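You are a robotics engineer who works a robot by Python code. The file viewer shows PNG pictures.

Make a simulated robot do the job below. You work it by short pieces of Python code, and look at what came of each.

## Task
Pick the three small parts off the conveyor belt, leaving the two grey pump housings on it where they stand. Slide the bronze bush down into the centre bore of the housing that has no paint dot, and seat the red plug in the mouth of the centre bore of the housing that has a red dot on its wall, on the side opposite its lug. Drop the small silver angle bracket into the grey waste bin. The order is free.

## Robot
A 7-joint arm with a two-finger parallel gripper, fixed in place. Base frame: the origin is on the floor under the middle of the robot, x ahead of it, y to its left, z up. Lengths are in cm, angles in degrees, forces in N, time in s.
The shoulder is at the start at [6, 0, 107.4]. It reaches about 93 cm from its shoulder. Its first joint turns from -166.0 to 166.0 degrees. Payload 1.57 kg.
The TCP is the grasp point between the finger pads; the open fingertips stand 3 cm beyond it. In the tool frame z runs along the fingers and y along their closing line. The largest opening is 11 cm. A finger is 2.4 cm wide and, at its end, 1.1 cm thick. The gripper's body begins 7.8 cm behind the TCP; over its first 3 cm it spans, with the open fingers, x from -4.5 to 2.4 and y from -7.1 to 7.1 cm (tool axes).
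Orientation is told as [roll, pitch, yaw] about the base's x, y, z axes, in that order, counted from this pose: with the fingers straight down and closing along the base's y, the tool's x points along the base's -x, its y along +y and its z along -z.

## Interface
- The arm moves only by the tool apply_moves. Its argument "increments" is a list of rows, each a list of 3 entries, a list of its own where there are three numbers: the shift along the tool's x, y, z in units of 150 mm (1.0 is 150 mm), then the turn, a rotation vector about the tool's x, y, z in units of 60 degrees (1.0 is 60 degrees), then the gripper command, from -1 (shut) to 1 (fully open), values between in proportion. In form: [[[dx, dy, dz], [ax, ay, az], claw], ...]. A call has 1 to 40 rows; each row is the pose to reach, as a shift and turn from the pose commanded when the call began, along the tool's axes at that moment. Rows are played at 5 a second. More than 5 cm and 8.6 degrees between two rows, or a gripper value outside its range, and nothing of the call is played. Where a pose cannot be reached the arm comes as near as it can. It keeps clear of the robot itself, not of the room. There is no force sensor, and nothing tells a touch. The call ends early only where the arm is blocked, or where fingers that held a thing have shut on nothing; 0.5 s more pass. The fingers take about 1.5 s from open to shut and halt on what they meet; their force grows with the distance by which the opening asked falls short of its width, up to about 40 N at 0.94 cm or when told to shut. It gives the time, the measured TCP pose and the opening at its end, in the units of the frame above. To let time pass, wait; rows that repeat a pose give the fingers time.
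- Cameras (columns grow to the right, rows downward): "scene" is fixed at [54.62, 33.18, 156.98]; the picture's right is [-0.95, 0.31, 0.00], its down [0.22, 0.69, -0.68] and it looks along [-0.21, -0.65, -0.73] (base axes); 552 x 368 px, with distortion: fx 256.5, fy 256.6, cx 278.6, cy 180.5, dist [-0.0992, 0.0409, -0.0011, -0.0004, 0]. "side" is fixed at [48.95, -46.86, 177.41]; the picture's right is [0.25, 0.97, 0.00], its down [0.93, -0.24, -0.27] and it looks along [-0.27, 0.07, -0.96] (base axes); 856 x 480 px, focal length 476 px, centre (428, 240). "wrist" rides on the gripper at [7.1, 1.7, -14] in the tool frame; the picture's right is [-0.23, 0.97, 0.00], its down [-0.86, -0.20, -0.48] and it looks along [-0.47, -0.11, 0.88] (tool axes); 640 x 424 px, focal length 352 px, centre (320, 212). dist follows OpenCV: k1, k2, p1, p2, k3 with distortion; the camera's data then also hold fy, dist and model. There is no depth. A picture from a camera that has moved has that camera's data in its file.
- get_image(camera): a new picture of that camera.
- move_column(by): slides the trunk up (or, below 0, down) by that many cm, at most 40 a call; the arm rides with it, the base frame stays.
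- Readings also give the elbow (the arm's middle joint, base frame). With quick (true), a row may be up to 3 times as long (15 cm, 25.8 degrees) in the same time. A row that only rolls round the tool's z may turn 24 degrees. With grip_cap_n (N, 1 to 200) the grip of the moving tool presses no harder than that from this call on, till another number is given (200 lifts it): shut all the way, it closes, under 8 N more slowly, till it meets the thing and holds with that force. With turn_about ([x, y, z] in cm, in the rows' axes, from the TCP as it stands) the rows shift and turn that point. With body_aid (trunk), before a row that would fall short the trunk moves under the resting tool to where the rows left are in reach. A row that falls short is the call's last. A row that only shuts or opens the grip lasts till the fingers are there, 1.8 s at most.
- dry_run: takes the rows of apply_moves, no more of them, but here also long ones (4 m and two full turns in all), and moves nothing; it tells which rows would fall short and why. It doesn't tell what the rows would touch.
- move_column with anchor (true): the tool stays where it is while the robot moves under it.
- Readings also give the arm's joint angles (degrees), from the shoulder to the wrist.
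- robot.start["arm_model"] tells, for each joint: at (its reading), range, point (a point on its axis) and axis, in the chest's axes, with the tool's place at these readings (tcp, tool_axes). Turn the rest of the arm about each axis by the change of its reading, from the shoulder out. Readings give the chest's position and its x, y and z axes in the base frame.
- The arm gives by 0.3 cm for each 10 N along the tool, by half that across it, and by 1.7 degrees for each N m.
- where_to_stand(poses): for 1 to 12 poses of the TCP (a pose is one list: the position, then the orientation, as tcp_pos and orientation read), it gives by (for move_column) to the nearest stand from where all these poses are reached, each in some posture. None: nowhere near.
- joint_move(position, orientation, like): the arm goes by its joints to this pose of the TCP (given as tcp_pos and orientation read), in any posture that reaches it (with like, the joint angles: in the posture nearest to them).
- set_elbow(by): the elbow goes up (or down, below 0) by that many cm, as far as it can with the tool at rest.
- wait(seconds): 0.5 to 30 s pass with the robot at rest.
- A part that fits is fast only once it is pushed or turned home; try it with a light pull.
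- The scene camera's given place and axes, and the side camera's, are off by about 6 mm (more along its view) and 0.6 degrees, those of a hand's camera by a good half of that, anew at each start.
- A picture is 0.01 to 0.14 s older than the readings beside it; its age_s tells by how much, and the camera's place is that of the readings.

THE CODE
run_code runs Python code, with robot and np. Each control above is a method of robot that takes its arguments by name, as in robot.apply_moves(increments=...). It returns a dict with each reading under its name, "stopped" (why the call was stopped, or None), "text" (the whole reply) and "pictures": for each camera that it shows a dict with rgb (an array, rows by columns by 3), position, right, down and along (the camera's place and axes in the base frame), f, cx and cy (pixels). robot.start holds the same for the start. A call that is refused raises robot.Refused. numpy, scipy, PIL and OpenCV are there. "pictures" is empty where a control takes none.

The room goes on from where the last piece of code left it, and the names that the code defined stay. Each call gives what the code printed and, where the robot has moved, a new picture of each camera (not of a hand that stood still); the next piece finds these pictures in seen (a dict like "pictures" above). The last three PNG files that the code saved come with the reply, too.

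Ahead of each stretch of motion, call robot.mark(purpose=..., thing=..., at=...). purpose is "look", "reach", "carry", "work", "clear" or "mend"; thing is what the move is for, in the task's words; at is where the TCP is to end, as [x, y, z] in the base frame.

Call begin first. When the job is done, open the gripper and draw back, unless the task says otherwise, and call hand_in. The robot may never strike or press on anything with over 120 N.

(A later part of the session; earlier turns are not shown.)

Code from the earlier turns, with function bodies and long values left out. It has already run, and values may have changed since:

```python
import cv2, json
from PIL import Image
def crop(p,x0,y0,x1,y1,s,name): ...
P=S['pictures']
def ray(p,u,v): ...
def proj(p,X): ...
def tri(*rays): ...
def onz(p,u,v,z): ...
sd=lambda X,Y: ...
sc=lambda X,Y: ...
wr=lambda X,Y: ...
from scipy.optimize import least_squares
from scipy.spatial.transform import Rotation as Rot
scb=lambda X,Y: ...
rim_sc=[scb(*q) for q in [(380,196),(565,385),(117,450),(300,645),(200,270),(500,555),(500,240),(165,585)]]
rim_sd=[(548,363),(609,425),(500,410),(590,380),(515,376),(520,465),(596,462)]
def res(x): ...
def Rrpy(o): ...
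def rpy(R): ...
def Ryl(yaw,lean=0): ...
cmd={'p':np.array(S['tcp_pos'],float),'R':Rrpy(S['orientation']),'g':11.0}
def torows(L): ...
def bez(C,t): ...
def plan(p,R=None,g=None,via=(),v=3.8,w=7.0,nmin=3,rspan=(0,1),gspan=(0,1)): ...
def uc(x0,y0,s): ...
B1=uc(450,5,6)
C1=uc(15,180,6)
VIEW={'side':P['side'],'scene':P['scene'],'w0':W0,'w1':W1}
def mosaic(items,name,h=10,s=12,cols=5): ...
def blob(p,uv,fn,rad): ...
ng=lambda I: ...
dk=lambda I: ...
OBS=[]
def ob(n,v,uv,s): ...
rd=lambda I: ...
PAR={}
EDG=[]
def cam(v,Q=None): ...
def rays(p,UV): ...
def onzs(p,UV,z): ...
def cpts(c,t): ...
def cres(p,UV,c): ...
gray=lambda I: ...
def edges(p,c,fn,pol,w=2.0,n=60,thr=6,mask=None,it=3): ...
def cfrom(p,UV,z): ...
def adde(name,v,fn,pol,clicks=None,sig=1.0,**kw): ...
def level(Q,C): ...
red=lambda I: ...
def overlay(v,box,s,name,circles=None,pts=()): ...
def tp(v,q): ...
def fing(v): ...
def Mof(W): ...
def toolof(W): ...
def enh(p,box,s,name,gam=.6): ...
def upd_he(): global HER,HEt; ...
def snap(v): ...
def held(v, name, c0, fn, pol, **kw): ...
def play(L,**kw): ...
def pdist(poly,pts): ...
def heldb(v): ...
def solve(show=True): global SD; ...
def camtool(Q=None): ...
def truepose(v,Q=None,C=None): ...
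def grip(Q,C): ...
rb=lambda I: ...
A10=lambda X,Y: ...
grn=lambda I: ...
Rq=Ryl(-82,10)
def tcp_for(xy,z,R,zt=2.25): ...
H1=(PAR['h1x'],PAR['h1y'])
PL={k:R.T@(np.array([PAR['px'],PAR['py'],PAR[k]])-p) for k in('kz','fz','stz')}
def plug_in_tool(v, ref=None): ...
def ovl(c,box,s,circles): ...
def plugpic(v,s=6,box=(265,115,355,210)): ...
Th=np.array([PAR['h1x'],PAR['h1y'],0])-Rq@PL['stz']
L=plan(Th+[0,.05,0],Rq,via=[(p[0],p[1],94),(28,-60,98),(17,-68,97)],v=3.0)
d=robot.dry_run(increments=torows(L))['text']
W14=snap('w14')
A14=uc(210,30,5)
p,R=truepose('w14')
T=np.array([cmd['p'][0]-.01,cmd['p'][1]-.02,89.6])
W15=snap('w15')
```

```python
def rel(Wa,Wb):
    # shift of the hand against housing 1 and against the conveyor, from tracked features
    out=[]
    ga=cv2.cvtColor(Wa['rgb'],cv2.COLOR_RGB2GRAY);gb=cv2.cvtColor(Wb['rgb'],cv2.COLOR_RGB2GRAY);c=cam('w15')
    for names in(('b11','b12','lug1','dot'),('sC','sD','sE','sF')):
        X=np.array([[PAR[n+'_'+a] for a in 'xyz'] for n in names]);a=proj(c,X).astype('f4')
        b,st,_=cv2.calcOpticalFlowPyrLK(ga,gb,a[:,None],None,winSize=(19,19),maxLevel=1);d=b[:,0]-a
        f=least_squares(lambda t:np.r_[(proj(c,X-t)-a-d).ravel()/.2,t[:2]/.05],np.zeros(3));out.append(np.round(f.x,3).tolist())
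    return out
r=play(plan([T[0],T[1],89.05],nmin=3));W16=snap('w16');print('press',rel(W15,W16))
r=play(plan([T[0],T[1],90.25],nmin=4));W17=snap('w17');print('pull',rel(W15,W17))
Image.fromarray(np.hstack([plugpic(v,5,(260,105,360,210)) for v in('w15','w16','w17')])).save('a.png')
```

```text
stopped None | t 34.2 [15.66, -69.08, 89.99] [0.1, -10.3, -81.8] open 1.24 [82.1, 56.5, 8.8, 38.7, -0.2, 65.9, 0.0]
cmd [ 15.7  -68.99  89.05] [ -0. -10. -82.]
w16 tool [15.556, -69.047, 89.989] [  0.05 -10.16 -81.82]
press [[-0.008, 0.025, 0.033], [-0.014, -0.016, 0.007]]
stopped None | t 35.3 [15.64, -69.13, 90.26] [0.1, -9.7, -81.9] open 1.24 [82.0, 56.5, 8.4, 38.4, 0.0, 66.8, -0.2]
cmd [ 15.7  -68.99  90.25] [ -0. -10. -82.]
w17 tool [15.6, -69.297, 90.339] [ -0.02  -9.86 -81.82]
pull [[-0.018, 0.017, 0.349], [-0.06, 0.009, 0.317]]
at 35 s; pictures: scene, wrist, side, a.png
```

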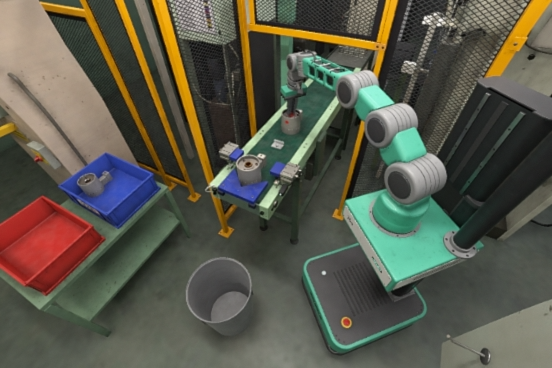

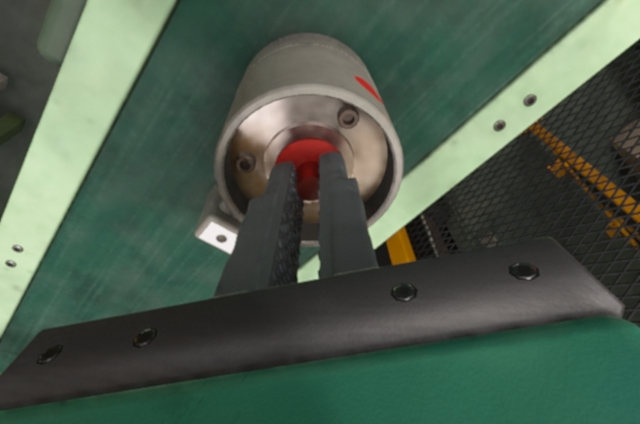

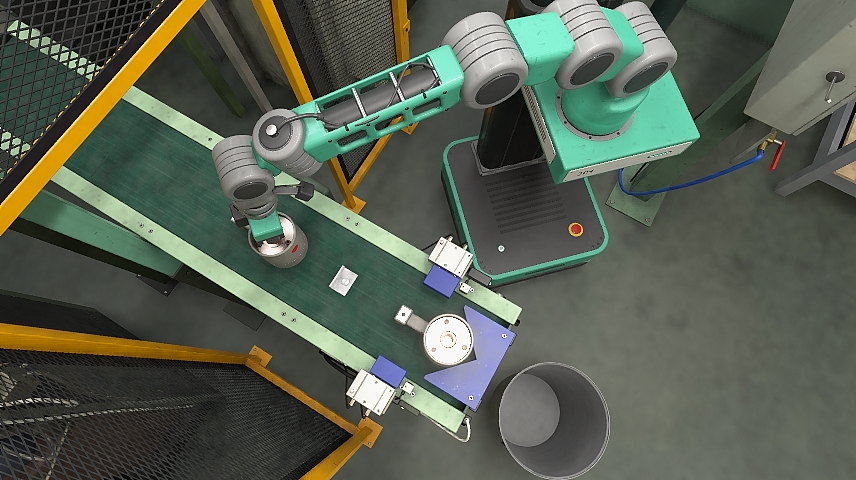

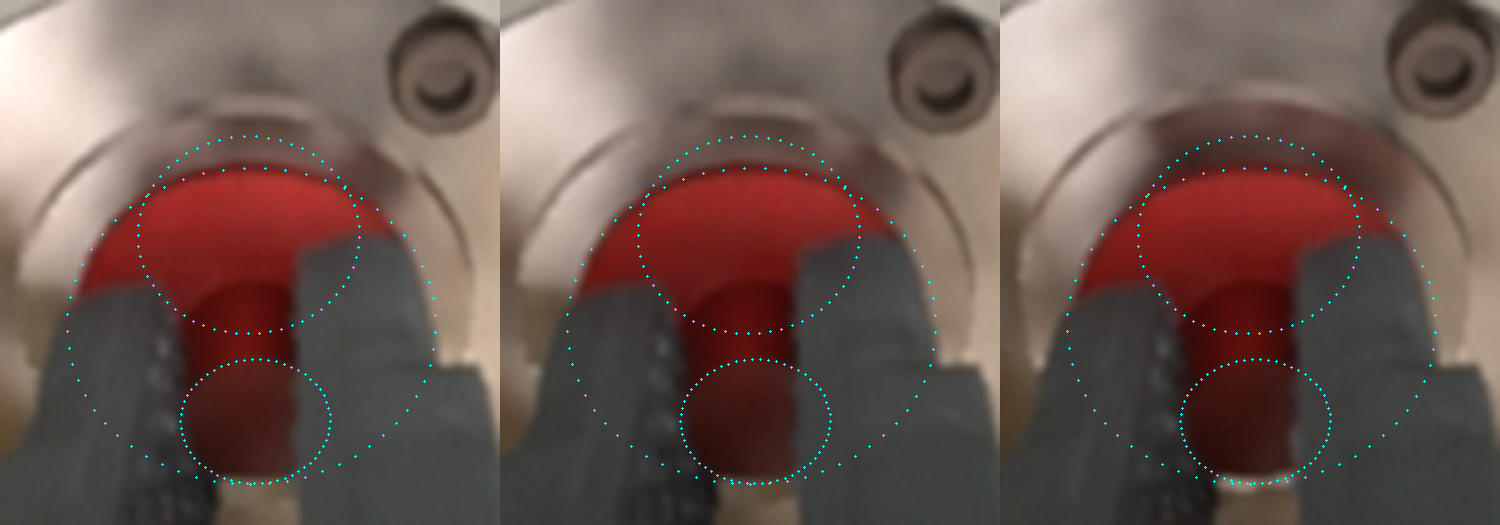

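```python
def gap(Wb,Wa=None):
    Wa=W15 if Wa is None else Wa
    ga=cv2.cvtColor(Wa['rgb'],cv2.COLOR_RGB2GRAY);gb=cv2.cvtColor(Wb['rgb'],cv2.COLOR_RGB2GRAY);c=cam('w15')
    X=np.array([[PAR[n+'_'+a] for a in 'xyz'] for n in('b11','b12')]);a=proj(c,X).astype('f4')
    b,_,_=cv2.calcOpticalFlowPyrLK(ga,gb,a[:,None],None,winSize=(21,21),maxLevel=1);d=b[:,0]-a
    J=(proj(c,X-[0,0,.1])-a)/.1; return np.round(d,2).tolist(),round(float((J[:,1]*d[:,1]).sum()/(J[:,1]**2).sum()),3)
print(gap(W16),gap(W17))
robot.mark(purpose='work',thing='red plug',at=[float(T[0]),float(T[1]),89.95])
up=plan([T[0],T[1],92.4],nmin=3); keep=cmd['p']; cmd['p']=up[-1][0]; dn=plan([T[0],T[1],88.6],nmin=9); cmd['p']=keep
r=play(up+dn);W18=snap('w18');print('press',gap(W18))
r=play(plan([T[0],T[1],90.05],nmin=5));W19=snap('w19');print('pull',gap(W19),gap(W19,W18))
Image.fromarray(np.hstack([plugpic(v,5,(260,105,360,210)) for v in('w15','w18','w19')])).save('a.png')
```

```text
([[0.5699999928474426, 0.10000000149011612], [0.2800000011920929, 0.3199999928474426]], -0.021) ([[1.7300000190734863, -3.069999933242798], [0.20999999344348907, -2.619999885559082]], 0.299)
stopped None | t 37.8 [15.69, -69.0, 90.08] [0.0, -10.2, -81.8] open 1.24 [82.0, 56.5, 8.8, 38.8, -0.1, 65.9, -0.1]
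cmd [ 15.7  -68.99  88.6 ] [ -0. -10. -82.]
w18 tool [15.698, -69.011, 90.069] [  0.09 -10.18 -81.82]
press ([[0.6800000071525574, 1.0199999809265137], [0.550000011920929, 1.3600000143051147]], -0.123)
stopped None | t 39.2 [15.62, -69.08, 90.14] [0.0, -9.9, -81.8] open 1.24 [82.0, 56.4, 8.6, 38.8, 0.0, 66.4, -0.2]
cmd [ 15.7  -68.99  90.05] [ -0. -10. -82.]
w19 tool [15.643, -69.152, 90.001] [  0.03  -9.78 -81.8 ]
pull ([[0.75, -0.7200000286102295], [0.3799999952316284, -0.07000000029802322]], 0.044) ([[-0.019999999552965164, -1.6699999570846558], [-0.15000000596046448, -1.2799999713897705]], 0.156)
at 39 s; pictures: scene, wrist, side, a.png
```

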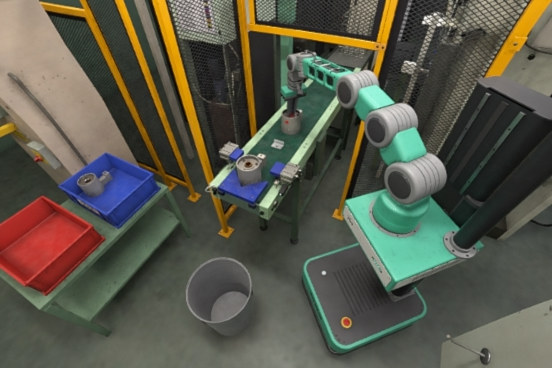

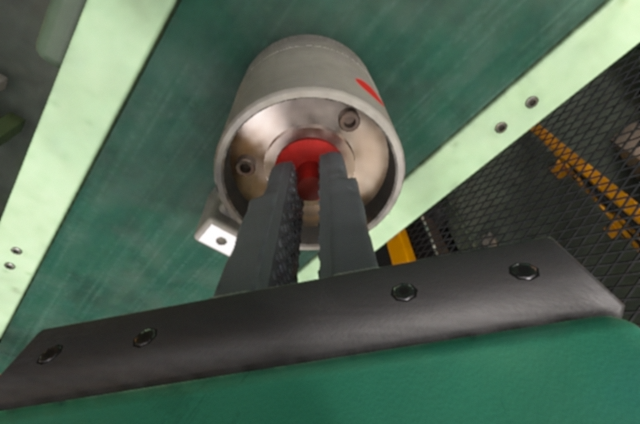

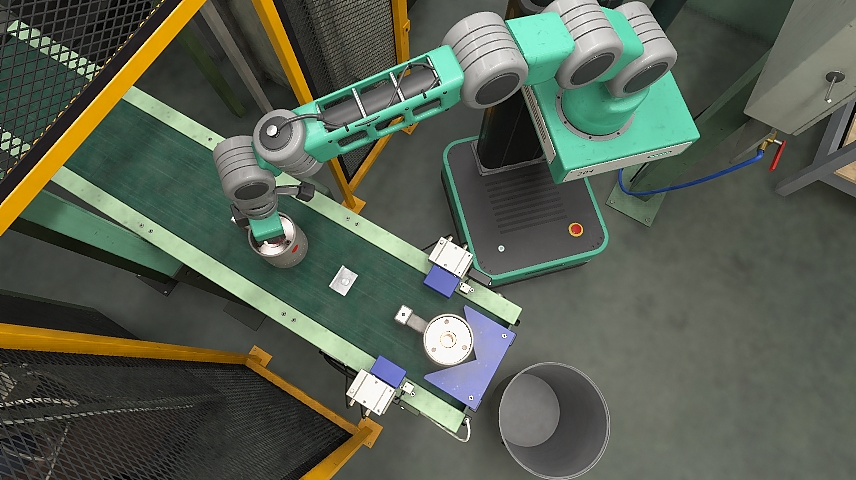

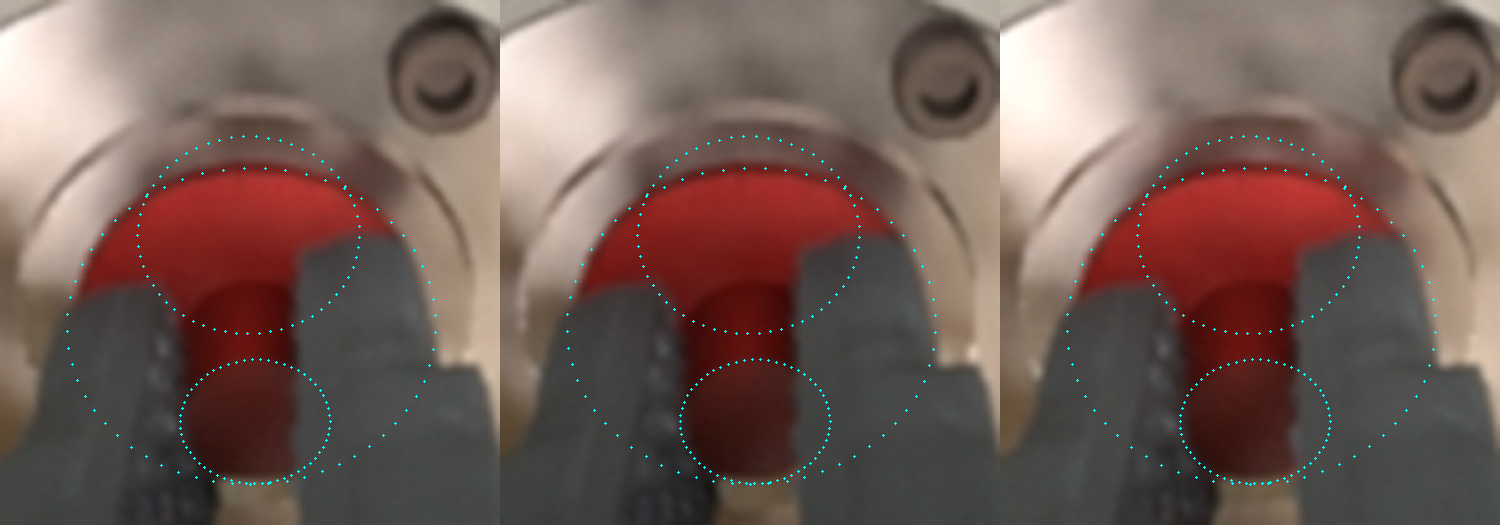

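```python
for v in('w15','w16','w17','w18','w19'):
    c,Rv=plug_in_tool(v);VIEW.pop('tmp'); F=Rv@PL['fz']
    c0=np.r_[F+[0,0,1.05],PAR['rimR']]
    E,cc=edges(c,c0,red,-1,w=4,n=160,thr=5,mask=lambda u,v:v<195 or 303<u<316 or (u>372 and v<222))
    f=least_squares(lambda x:cres(c,E,[*x,PAR['rimR']]),cc[:3],loss='soft_l1',f_scale=.3)
    print(v,len(E),'flange top minus rim centre',np.round(F-f.x,3).tolist(),'-> z',round(PAR['rimz']+(F-f.x)[2],3))
# boss height from both housings
PAR['bsR']=2.35;PAR['bsz']=86.7
adde('H1boss','w1',gray,-1,[C1(382,545),C1(520,461),C1(713,620),C1(590,713),C1(450,660)],thr=10,w=1.5)
adde('H2boss','w1',gray,-1,[B1(526,620),B1(800,347),B1(970,490),B1(620,425),B1(880,675)],thr=5,w=1.5)
solve(False)
crop(W15,270,120,350,170,12,'a.png')
```

```text
w15 60 flange top minus rim centre [0.069, -0.106, -1.104] -> z 86.875
w16 62 flange top minus rim centre [0.067, -0.107, -1.107] -> z 86.872
w17 59 flange top minus rim centre [0.072, -0.117, -0.769] -> z 87.21
w18 65 flange top minus rim centre [0.035, -0.065, -1.128] -> z 86.851
w19 68 flange top minus rim centre [0.037, -0.093, -1.043] -> z 86.936
H1boss w1 56 [ 15.66 -69.38  86.7    2.37]
H2boss w1 44 [ 43.78 -41.32  86.7    2.36]
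cost 105.86933975205919
he0=0.431(0.03) he1=0.137(0.07) he2=0.278(0.15) he3=0.033(0.10) he4=0.150(0.08) he5=0.088(0.09) bx=29.111(0.05) by=-50.280(0.06) bz=84.173(0.17) bR=1.415(0.01) br=1.007(0.00) belt=78.383(0.18) px=34.775(0.05) py=-55.975(0.07) fz=80.167(0.18) fR=1.894(0.01) kz=81.749(0.17) kR=0.718(0.01) h2x=43.825(0.06) h2y=-41.277(0.06) h1x=15.683(0.06) h1y=-69.261(0.08) rimz=87.981(0.17) rimR=4.621(0.01) boz=86.684(0.17) boR=1.583(0.01) bsz=86.727(0.17) bsR=2.357(0.01) baseR=4.694(0.05) ga=1.174(0.02) gd=0.088(0.04) gz=2.816(0.14) sx=2.309(0.06) sy1=2.530(0.03) sy2=4.626(0.05) sz=-8.893(0.16) cx=31.872(0.05) cy=-47.996(0.06) cz=84.174(0.17) botz=81.095(0.23) botR=1.530(0.03) dx=43.848(0.06) dy=-41.360(0.07) dz=87.180(0.19) stR=1.242(0.04) stz=78.109(0.19)
at 39 s; pictures: a.png
```

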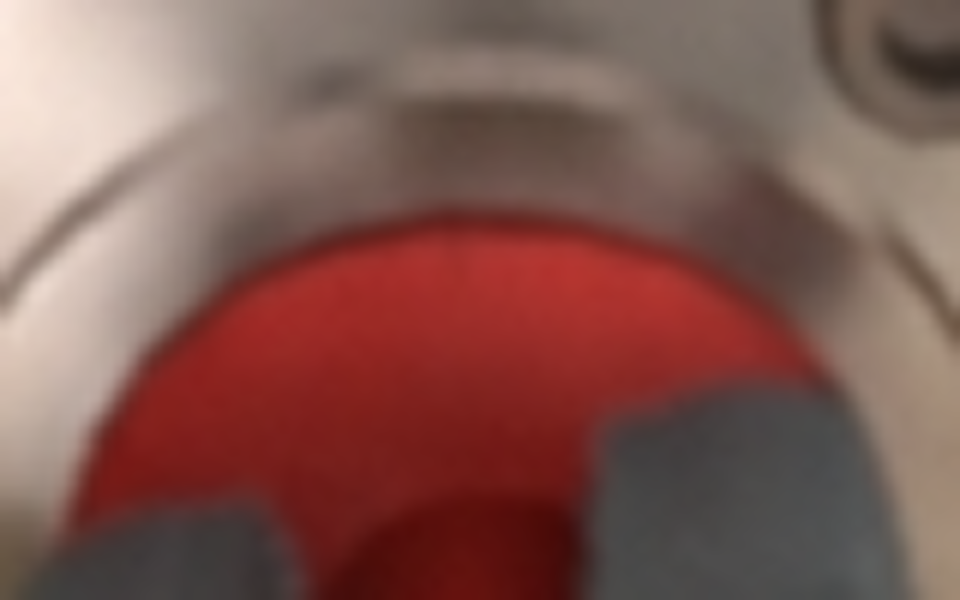

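```python
q=np.array([T[0],T[1],89.8])
robot.mark(purpose='clear',thing='red plug',at=[16.1,-68.5,94.0])
r=play([(q,Rq,0.0),(q,Rq,2.4)])
r=play(plan([16.1,-68.5,94.0],via=[q+[0,0,3.2]],nmin=4))
W20=snap('w20')
overlay('w20',(230,50,390,210),6,'a.png',[])
```

```text
stopped None | t 40.0 [15.67, -69.15, 89.88] [0.0, -9.9, -81.8] open 2.43 [82.0, 56.5, 8.7, 38.7, -0.1, 66.2, -0.2]
cmd [ 15.7  -68.99  89.8 ] [  0. -10. -82.]
stopped None | t 41.2 [16.14, -68.54, 94.14] [0.0, -9.9, -81.8] open 2.43 [81.5, 53.5, 7.5, 39.3, 0.3, 69.8, 0.1]
cmd [ 16.1 -68.5  94. ] [  0. -10. -82.]
w20 tool [16.072, -68.621, 94.017] [  0.01  -9.85 -81.87]
at 41 s; pictures: scene, wrist, side, a.png
```

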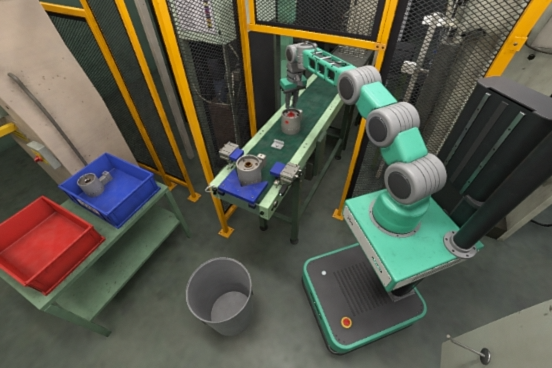

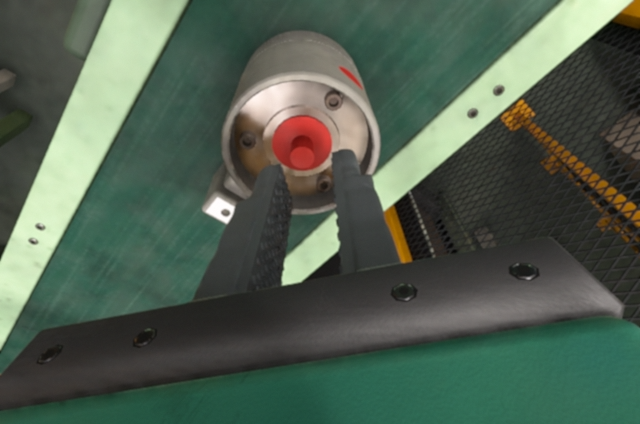

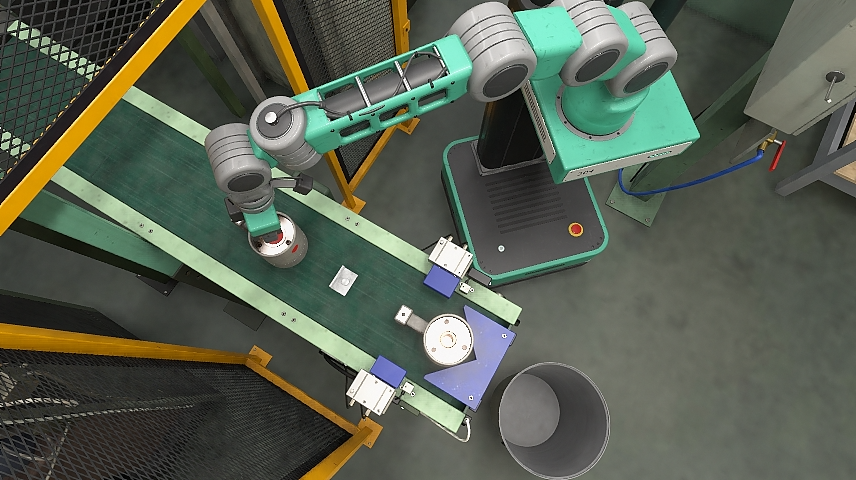

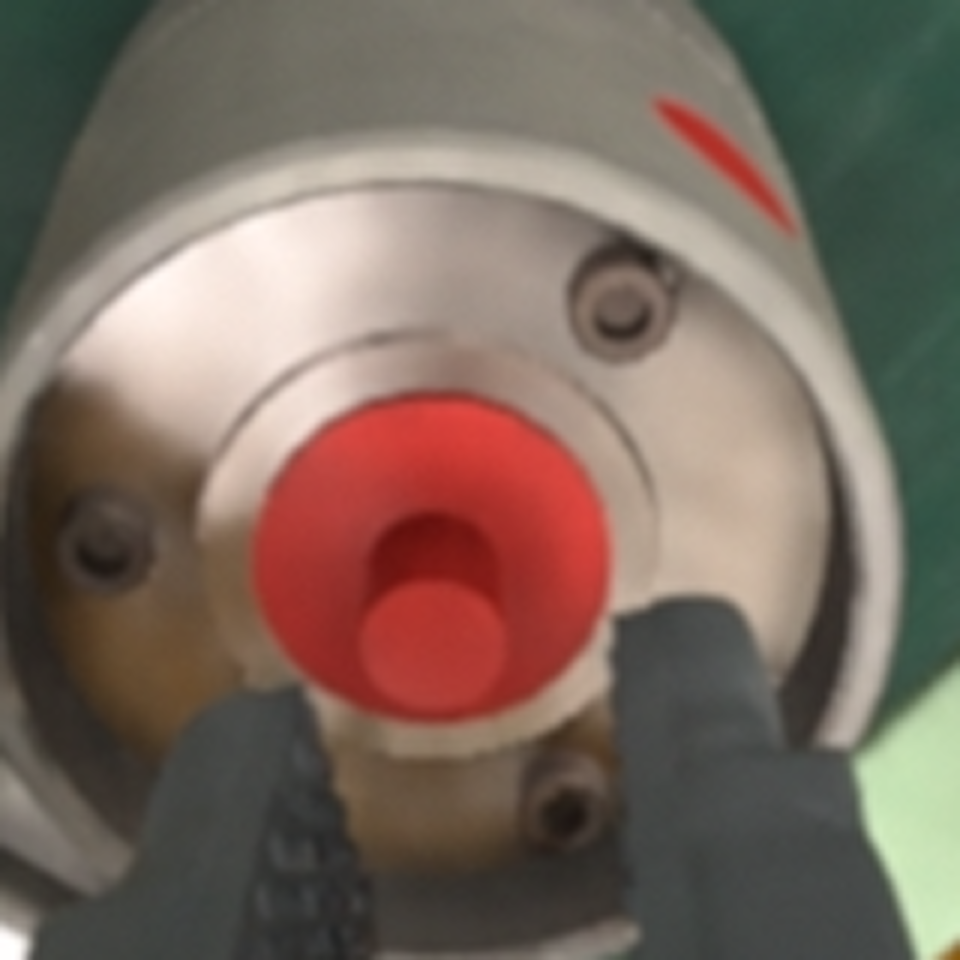

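```python
B={n:np.array([PAR[n+'_'+a] for a in 'xyz']) for n in('brk1','brk2','brk3','brk4')};print(B)
m1=(B['brk1']+B['brk2'])/2;m2=(B['brk3']+B['brk4'])/2;u=(m2-m1)[:2];u/=np.linalg.norm(u)
e=(B['brk2']-B['brk1']+B['brk4']-B['brk3']);az=np.degrees(np.arctan2(e[1],e[0]));print(az)
Rb=Ryl(az-90);Tb=np.r_[m1[:2]+.7*u,81.2];print(Tb)
L=plan(Tb,Rb,7.4,via=[(21,-63.5,95.3),(Tb[0],Tb[1],95),(Tb[0],Tb[1],92)],v=3.0,w=7.5,rspan=(0,.8),gspan=(0,.5))
for q,R,g_ in L:
    C=np.array([q+R@[x,y,3] for x in(-1.2,1.2) for y in(-g_/2-1.5,-g_/2,g_/2,g_/2+1.5)]); cl=np.maximum(np.hypot(C[:,0]-H1[0],C[:,1]-H1[1])-4.7,C[:,2]-88.6).min(); assert cl>1.8,cl
d=robot.dry_run(increments=torows(L))['text'];print(len(L),d)
assert 'every row is in reach' in d
robot.mark(purpose='reach',thing='small silver angle bracket',at=[float(x) for x in Tb])
r=play(L);W21=snap('w21')
```

```text
{'brk1': array([ 23.23, -58.17,  80.16]), 'brk2': array([ 26.89, -61.81,  80.2 ]), 'brk3': array([ 25.73, -55.66,  78.39]), 'brk4': array([ 29.4 , -59.4 ,  78.39])}
-45.21417692834544
[ 25.56 -59.5   81.2 ]
14 every row is in reach
stopped None | t 44.5 [25.44, -59.55, 81.16] [0.0, 0.1, -135.1] open 7.44 [71.9, 51.6, 17.0, 48.9, 0.0, 62.5, 63.3]
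cmd [ 25.56 -59.5   81.2 ] [   0.      0.   -135.21]
w21 tool [25.359, -59.54, 81.14] [  -0.02    0.02 -135.22]
at 44 s; pictures: scene, wrist, side
```

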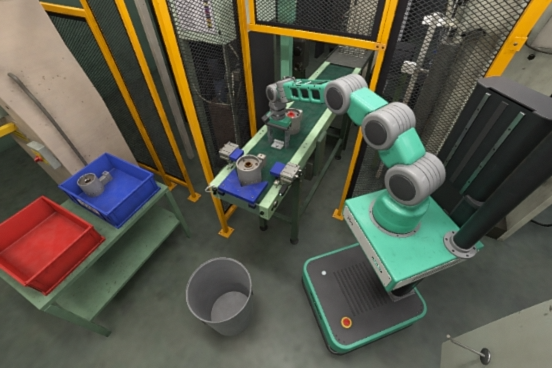

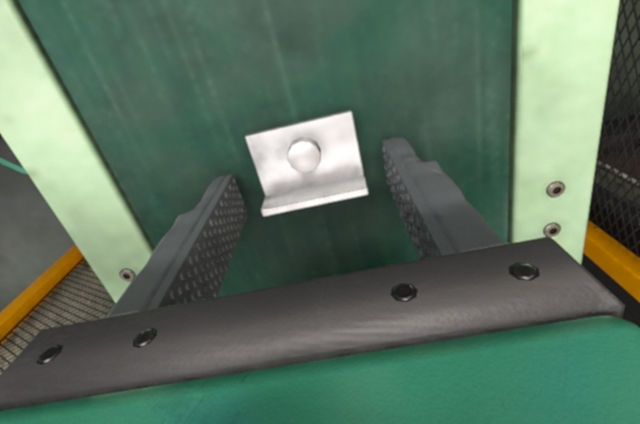

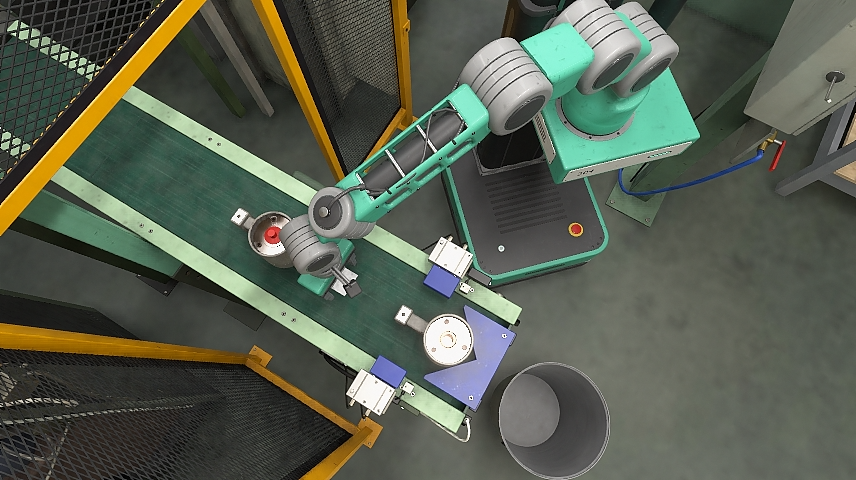

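```python
r=play([(cmd['p'],Rb,0.0)]);W22=snap('w22')
BR={'scene':rim_sc,'side':rim_sd,'w8':[(605,30),(500,146),(572,112),(462,137)],'w10':[(622,30),(505,153),(588,111)],'w4':[(500,68),(565,44),(603,3)]}
s=least_squares(lambda x:np.concatenate([cres(cam(v),np.array(L_,float),x) for v,L_ in BR.items()]),[68,-16,39,15],loss='soft_l1');BIN=s.x;print(BIN,np.abs(s.fun).max())
overlay('side',(400,280,640,480),4,'a.png',[BIN])
print('conveyor end',[onz(cam('side'),u,v,78.7) for u,v in[(522,309),(455,434),(470,438),(517,335),(475,411)]])
```

```text
stopped None | t 45.8 [25.45, -59.5, 81.17] [0.0, 0.1, -135.1] open 5.11 [71.9, 51.5, 17.1, 49.1, 0.0, 62.3, 63.3]
cmd [ 25.56 -59.5   81.2 ] [   0.      0.   -135.21]
w22 tool [25.316, -59.601, 81.161] [   0.02    0.01 -135.25]
[ 68.91 -16.15  40.15  14.89] 2.0401214322695598
conveyor end [array([ 41.32, -24.34,  78.7 ]), array([ 61.01, -44.15,  78.7 ]), array([ 62.42, -41.55,  78.7 ]), array([ 46.11, -26.93,  78.7 ]), array([ 57.96, -39.26,  78.7 ])]
at 46 s; pictures: scene, wrist, side, a.png
```

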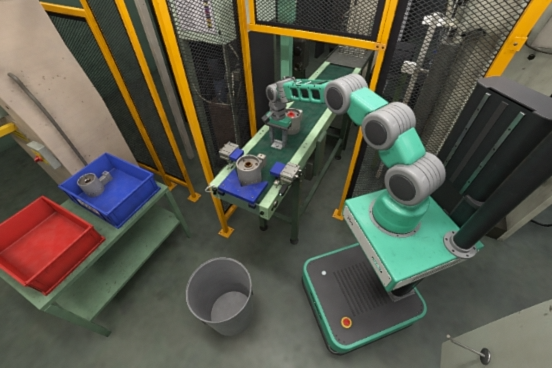

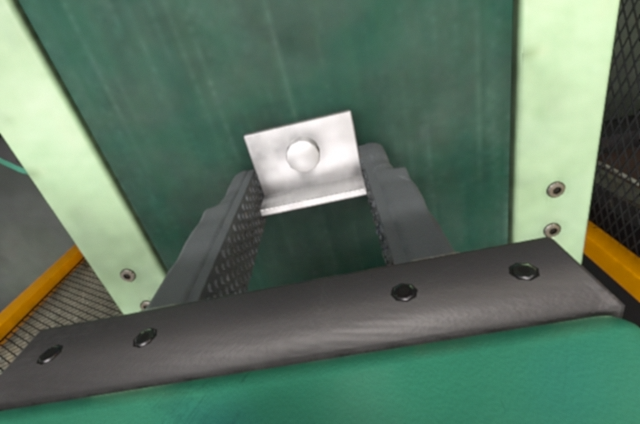

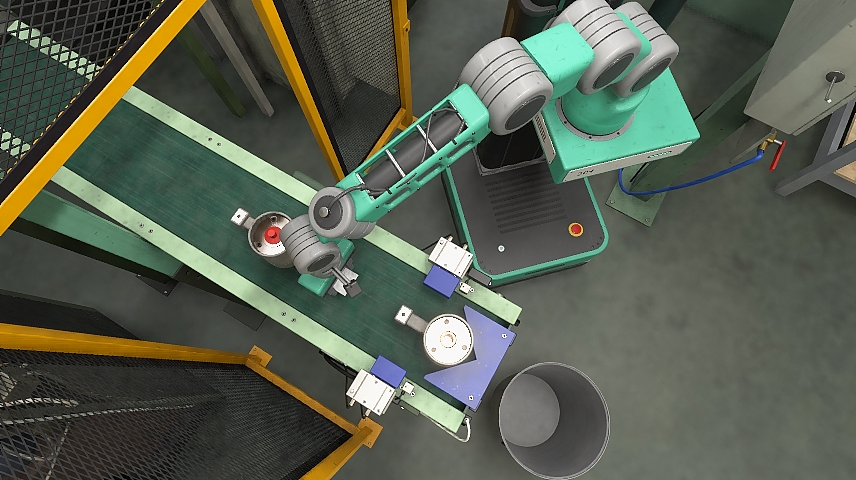

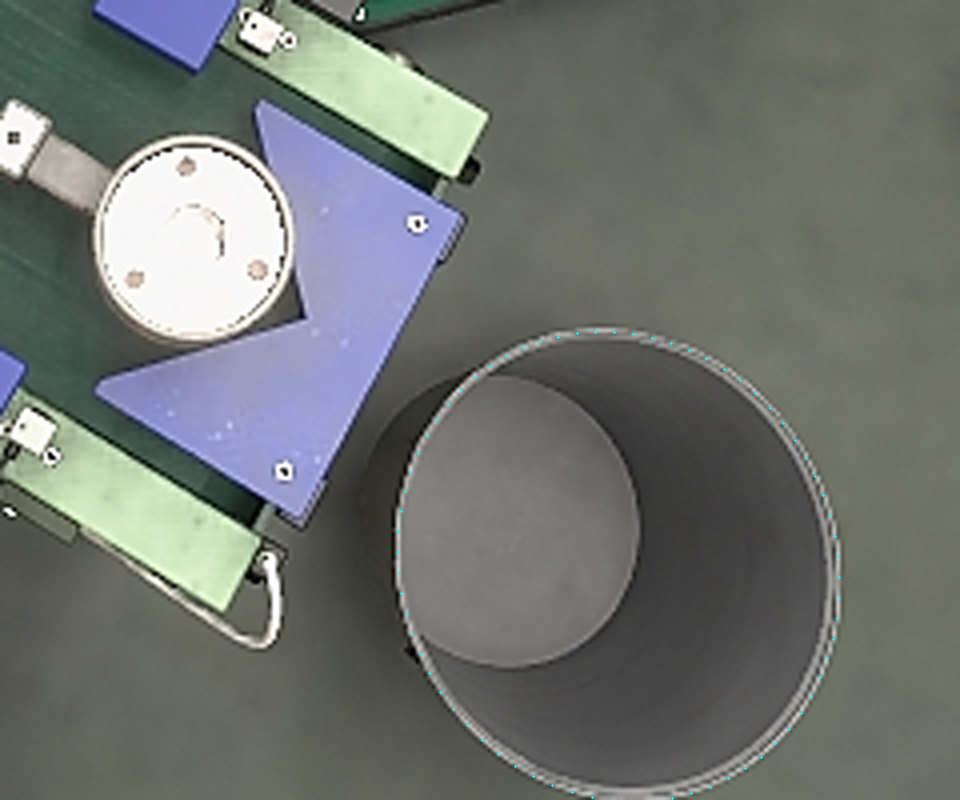

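```python
azb=np.radians(-13.7); ax=np.array([np.sin(azb),-np.cos(azb),0])
Rd=Rot.from_rotvec(ax*np.radians(18)).as_matrix()@Ryl(-77);print(Rd[:,2])
Td=np.array([67.0,-15.2,51.0])
L=plan(Td,Rd,via=[(25.6,-59.5,102),(33,-52,106),(64,-22,108),(65.5,-14.5,92)],v=4.2,rspan=(.04,.97))
hand=np.array([[x,y,z] for x,y,z in [(3,2.7,3.2),(3,-2.7,3.2),(-1.2,3.8,3),(-1.2,-3.8,3),(1.2,3.8,3),(1.2,-3.8,3),(0,0,3.2),(-4.5,7.5,-7.8),(-4.5,-7.5,-7.8),(2.4,7.5,-7.8),(2.4,-7.5,-7.8),(10,2,-12)]],float)
mn=[]
for q,R,_ in L:
    C=q+hand@R.T
    c1=np.maximum(np.hypot(C[:,0]-H1[0],C[:,1]-H1[1])-4.7,C[:,2]-88.6).min()
    c2=np.maximum(np.hypot(C[:,0]-43.8,C[:,1]+41.3)-4.7,C[:,2]-88.3).min()
    c3=np.maximum((C[:,0]+C[:,1])/2**.5-15,C[:,2]-84).min(); mn.append((c1,c2,c3))
mn=np.array(mn);print(len(L),mn.min(0),mn[10:].min(0))
d=robot.dry_run(increments=torows(L))['text'];print(d)
assert 'every row is in reach' in d and mn[10:].min()>3
robot.mark(purpose='carry',thing='small silver angle bracket',at=[float(x) for x in Td])
r=play(L);W23=snap('w23')
bp=cmd['p']+Rd@[.8,0,2.6];print('bracket',bp)
overlay('w23',(0,0,640,424),1.5,'a.png',[BIN],[[bp[0],bp[1],z] for z in(40,20,1)])
```

```text
[ 0.3  -0.07 -0.95]
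39 [ 7.27  7.28 -5.79] [16.72  7.28  7.36]
every row is in reach
stopped None | t 53.9 [66.85, -15.27, 50.85] [16.0, -7.8, -78.0] open 5.11 [14.2, 84.7, 21.7, 35.4, -0.3, 20.5, 62.8]
cmd [ 67.  -15.2  51. ] [ 16.19  -7.98 -78.14]
w23 tool [66.81, -15.177, 50.925] [ 15.92  -7.81 -77.9 ]
bracket [ 67.62 -14.61  48.42]
at 54 s; pictures: scene, wrist, side, a.png
```

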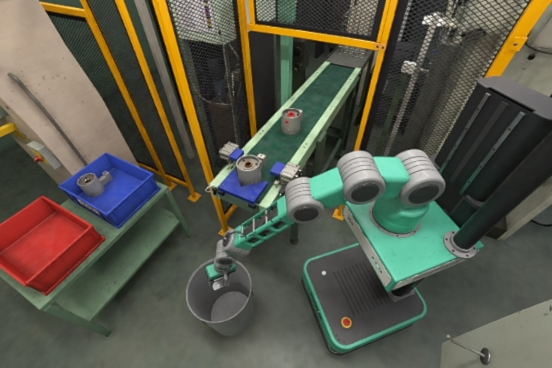

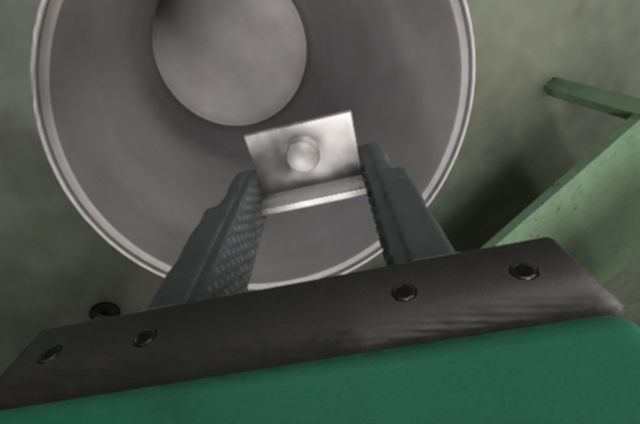

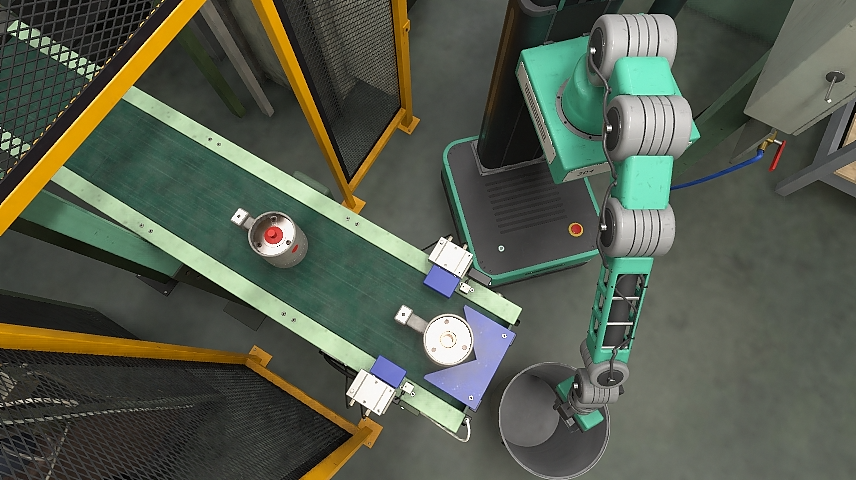

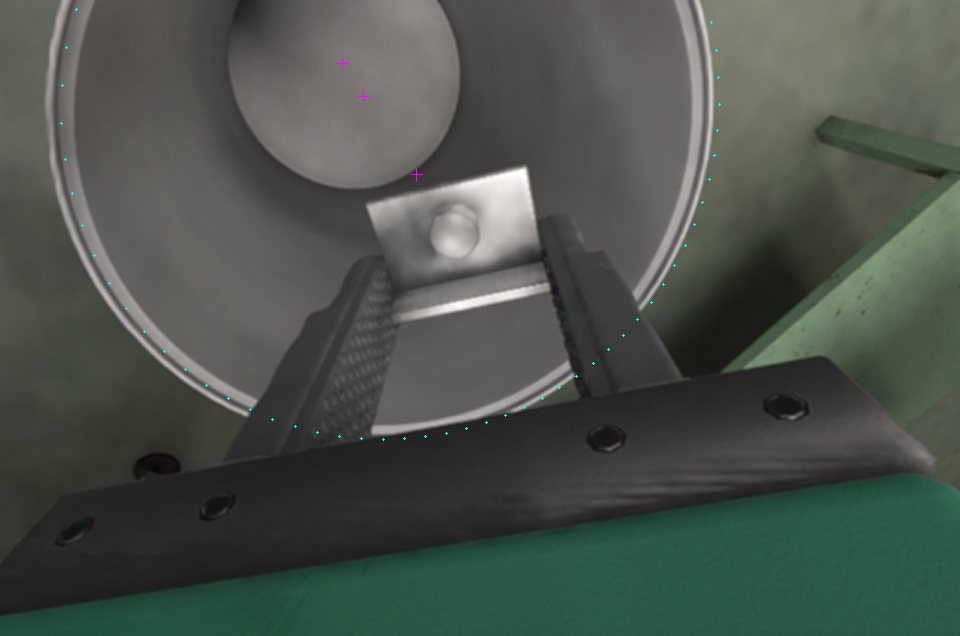

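```python
Te=[64.0,-13.0,72.0]
robot.mark(purpose='clear',thing='small silver angle bracket',at=Te)
first=[(cmd['p'],Rd,8.0)]; cmd['g']=8.0
r=play(first+plan(Te,Rd,11.0,gspan=(0,.4)))
W24=snap('w24')
Fs=robot.get_image(camera='side')['pictures']['side'];Fc=robot.get_image(camera='scene')['pictures']['scene']
Image.fromarray(np.vstack([crop(X,215,190,625,480,2.2,'a.png') for X in(P['side'],Fs)])).save('a.png')
Image.fromarray(np.hstack([crop(X,215,95,315,205,7,'b.png') for X in(P['scene'],Fc)])).save('b.png')
for n,a in(('lug1',sd(115,146)),('lug2',sd(773,538))): print(n,np.array(blob(Fs,a,dk,3))-np.array(blob(P['side'],a,dk,3)))
```

```text
stopped None | t 57.0 [63.92, -12.95, 71.86] [16.3, -7.9, -77.9] open 10.95 [12.6, 37.5, 33.5, 69.9, 0.3, 21.2, 64.1]
cmd [ 64. -13.  72.] [ 16.19  -7.98 -78.14]
w24 tool [63.809, -12.898, 71.97] [ 16.24  -7.92 -77.8 ]
lug1 [0. 0.]
lug2 [-0.  0.]
at 57 s; pictures: scene, wrist, side, a.png, b.png
```

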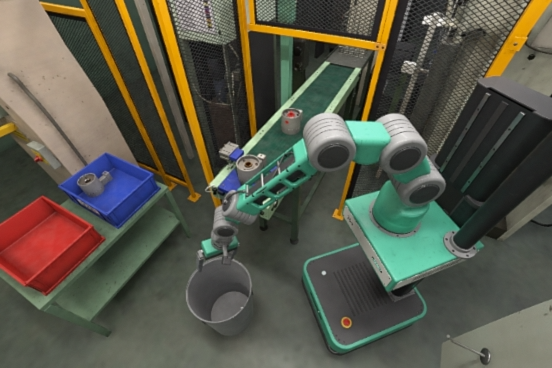

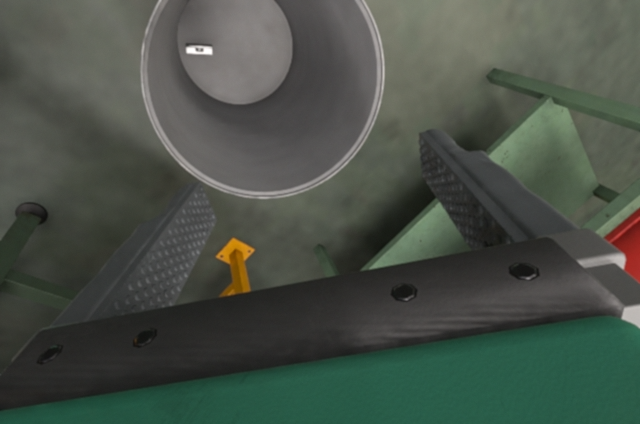

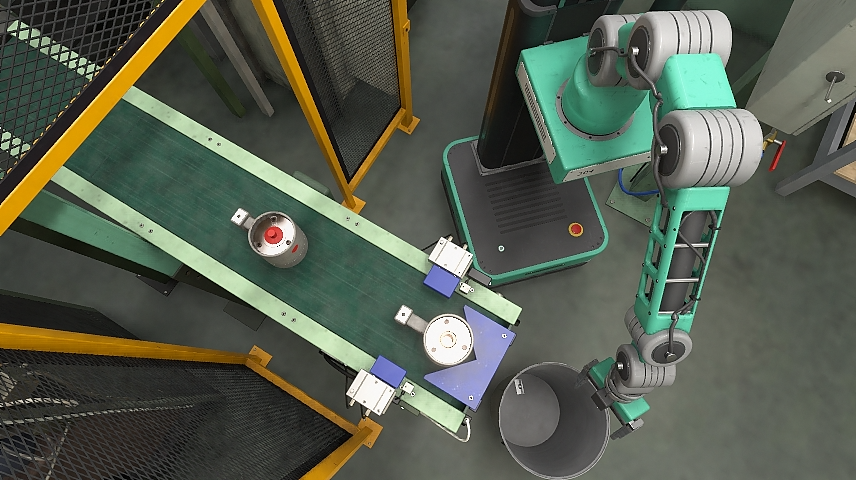

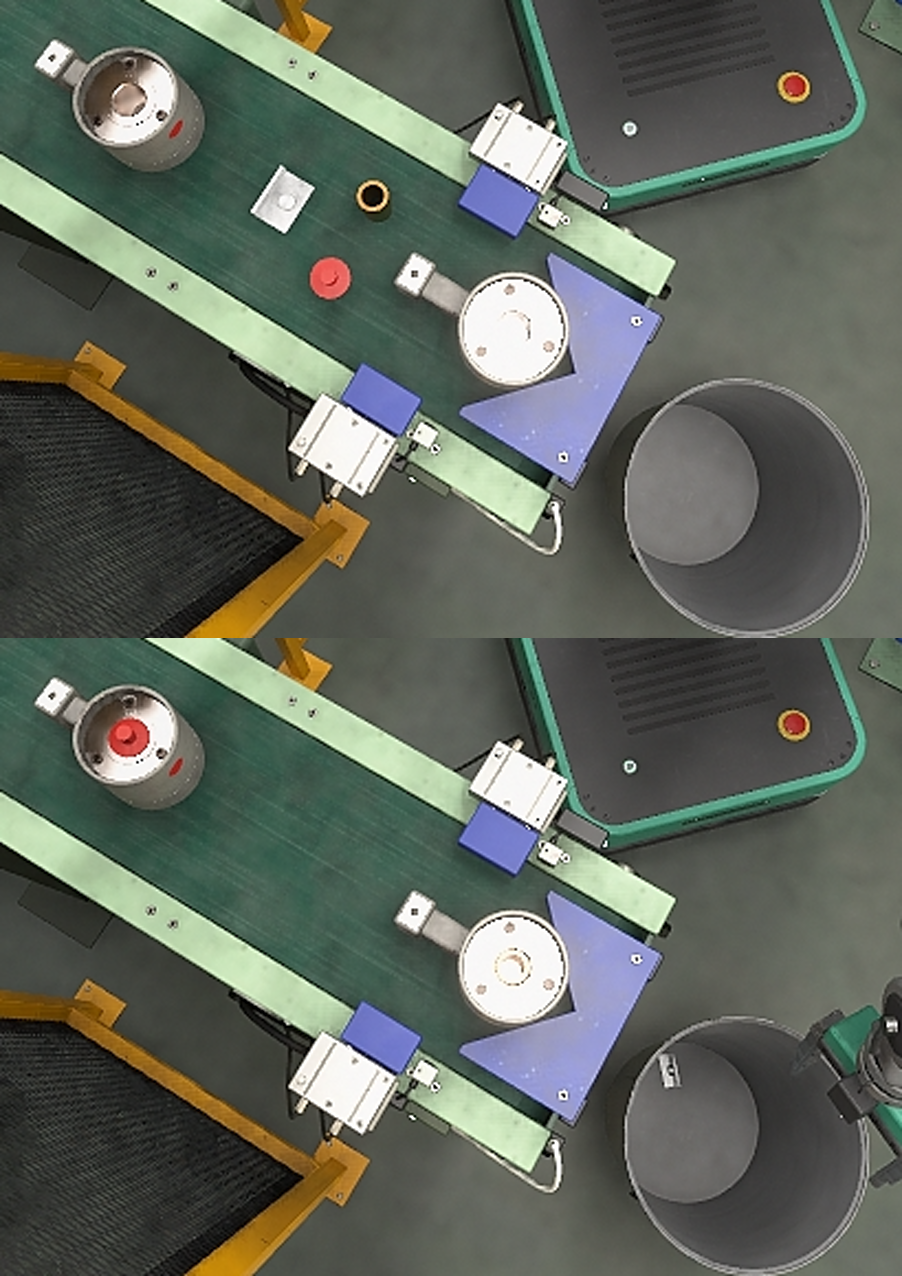

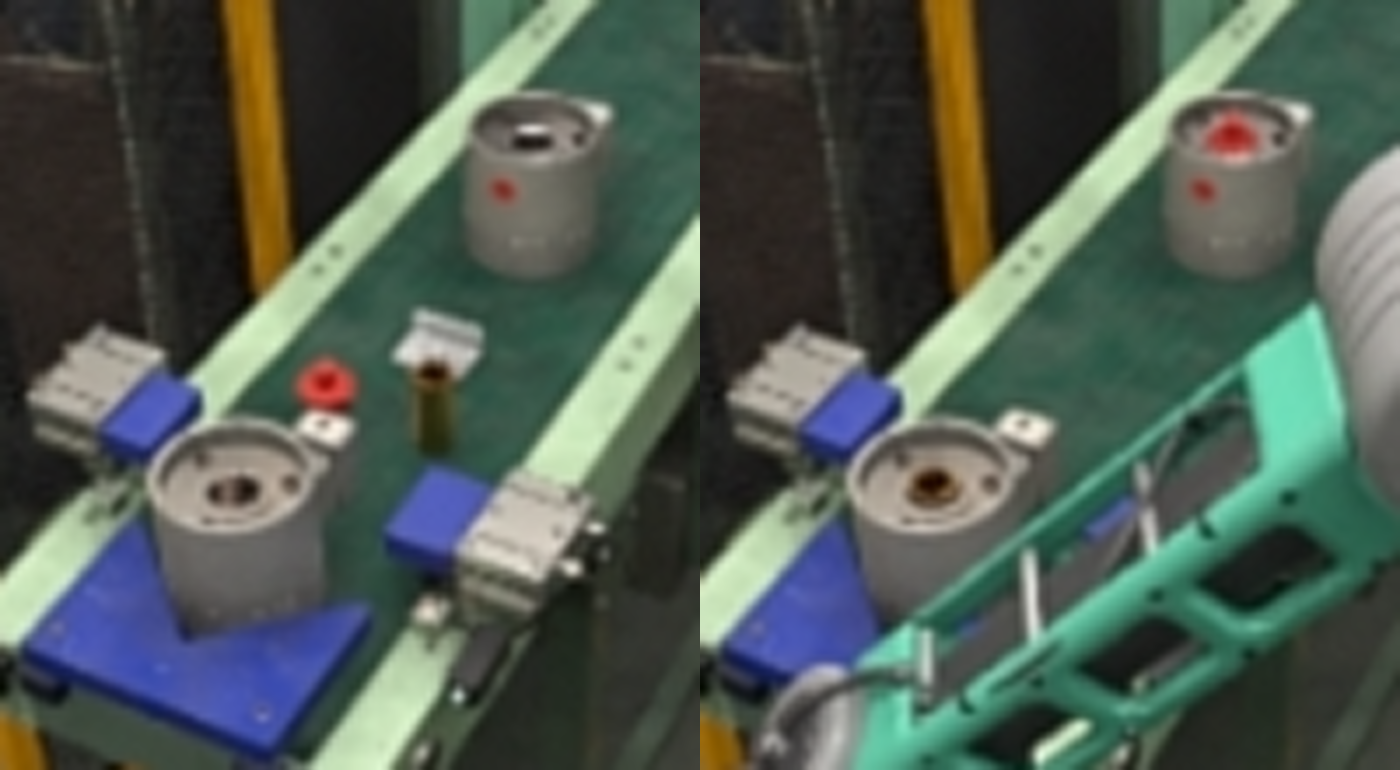

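Request:
hand_in()

```text
Handed in.
```

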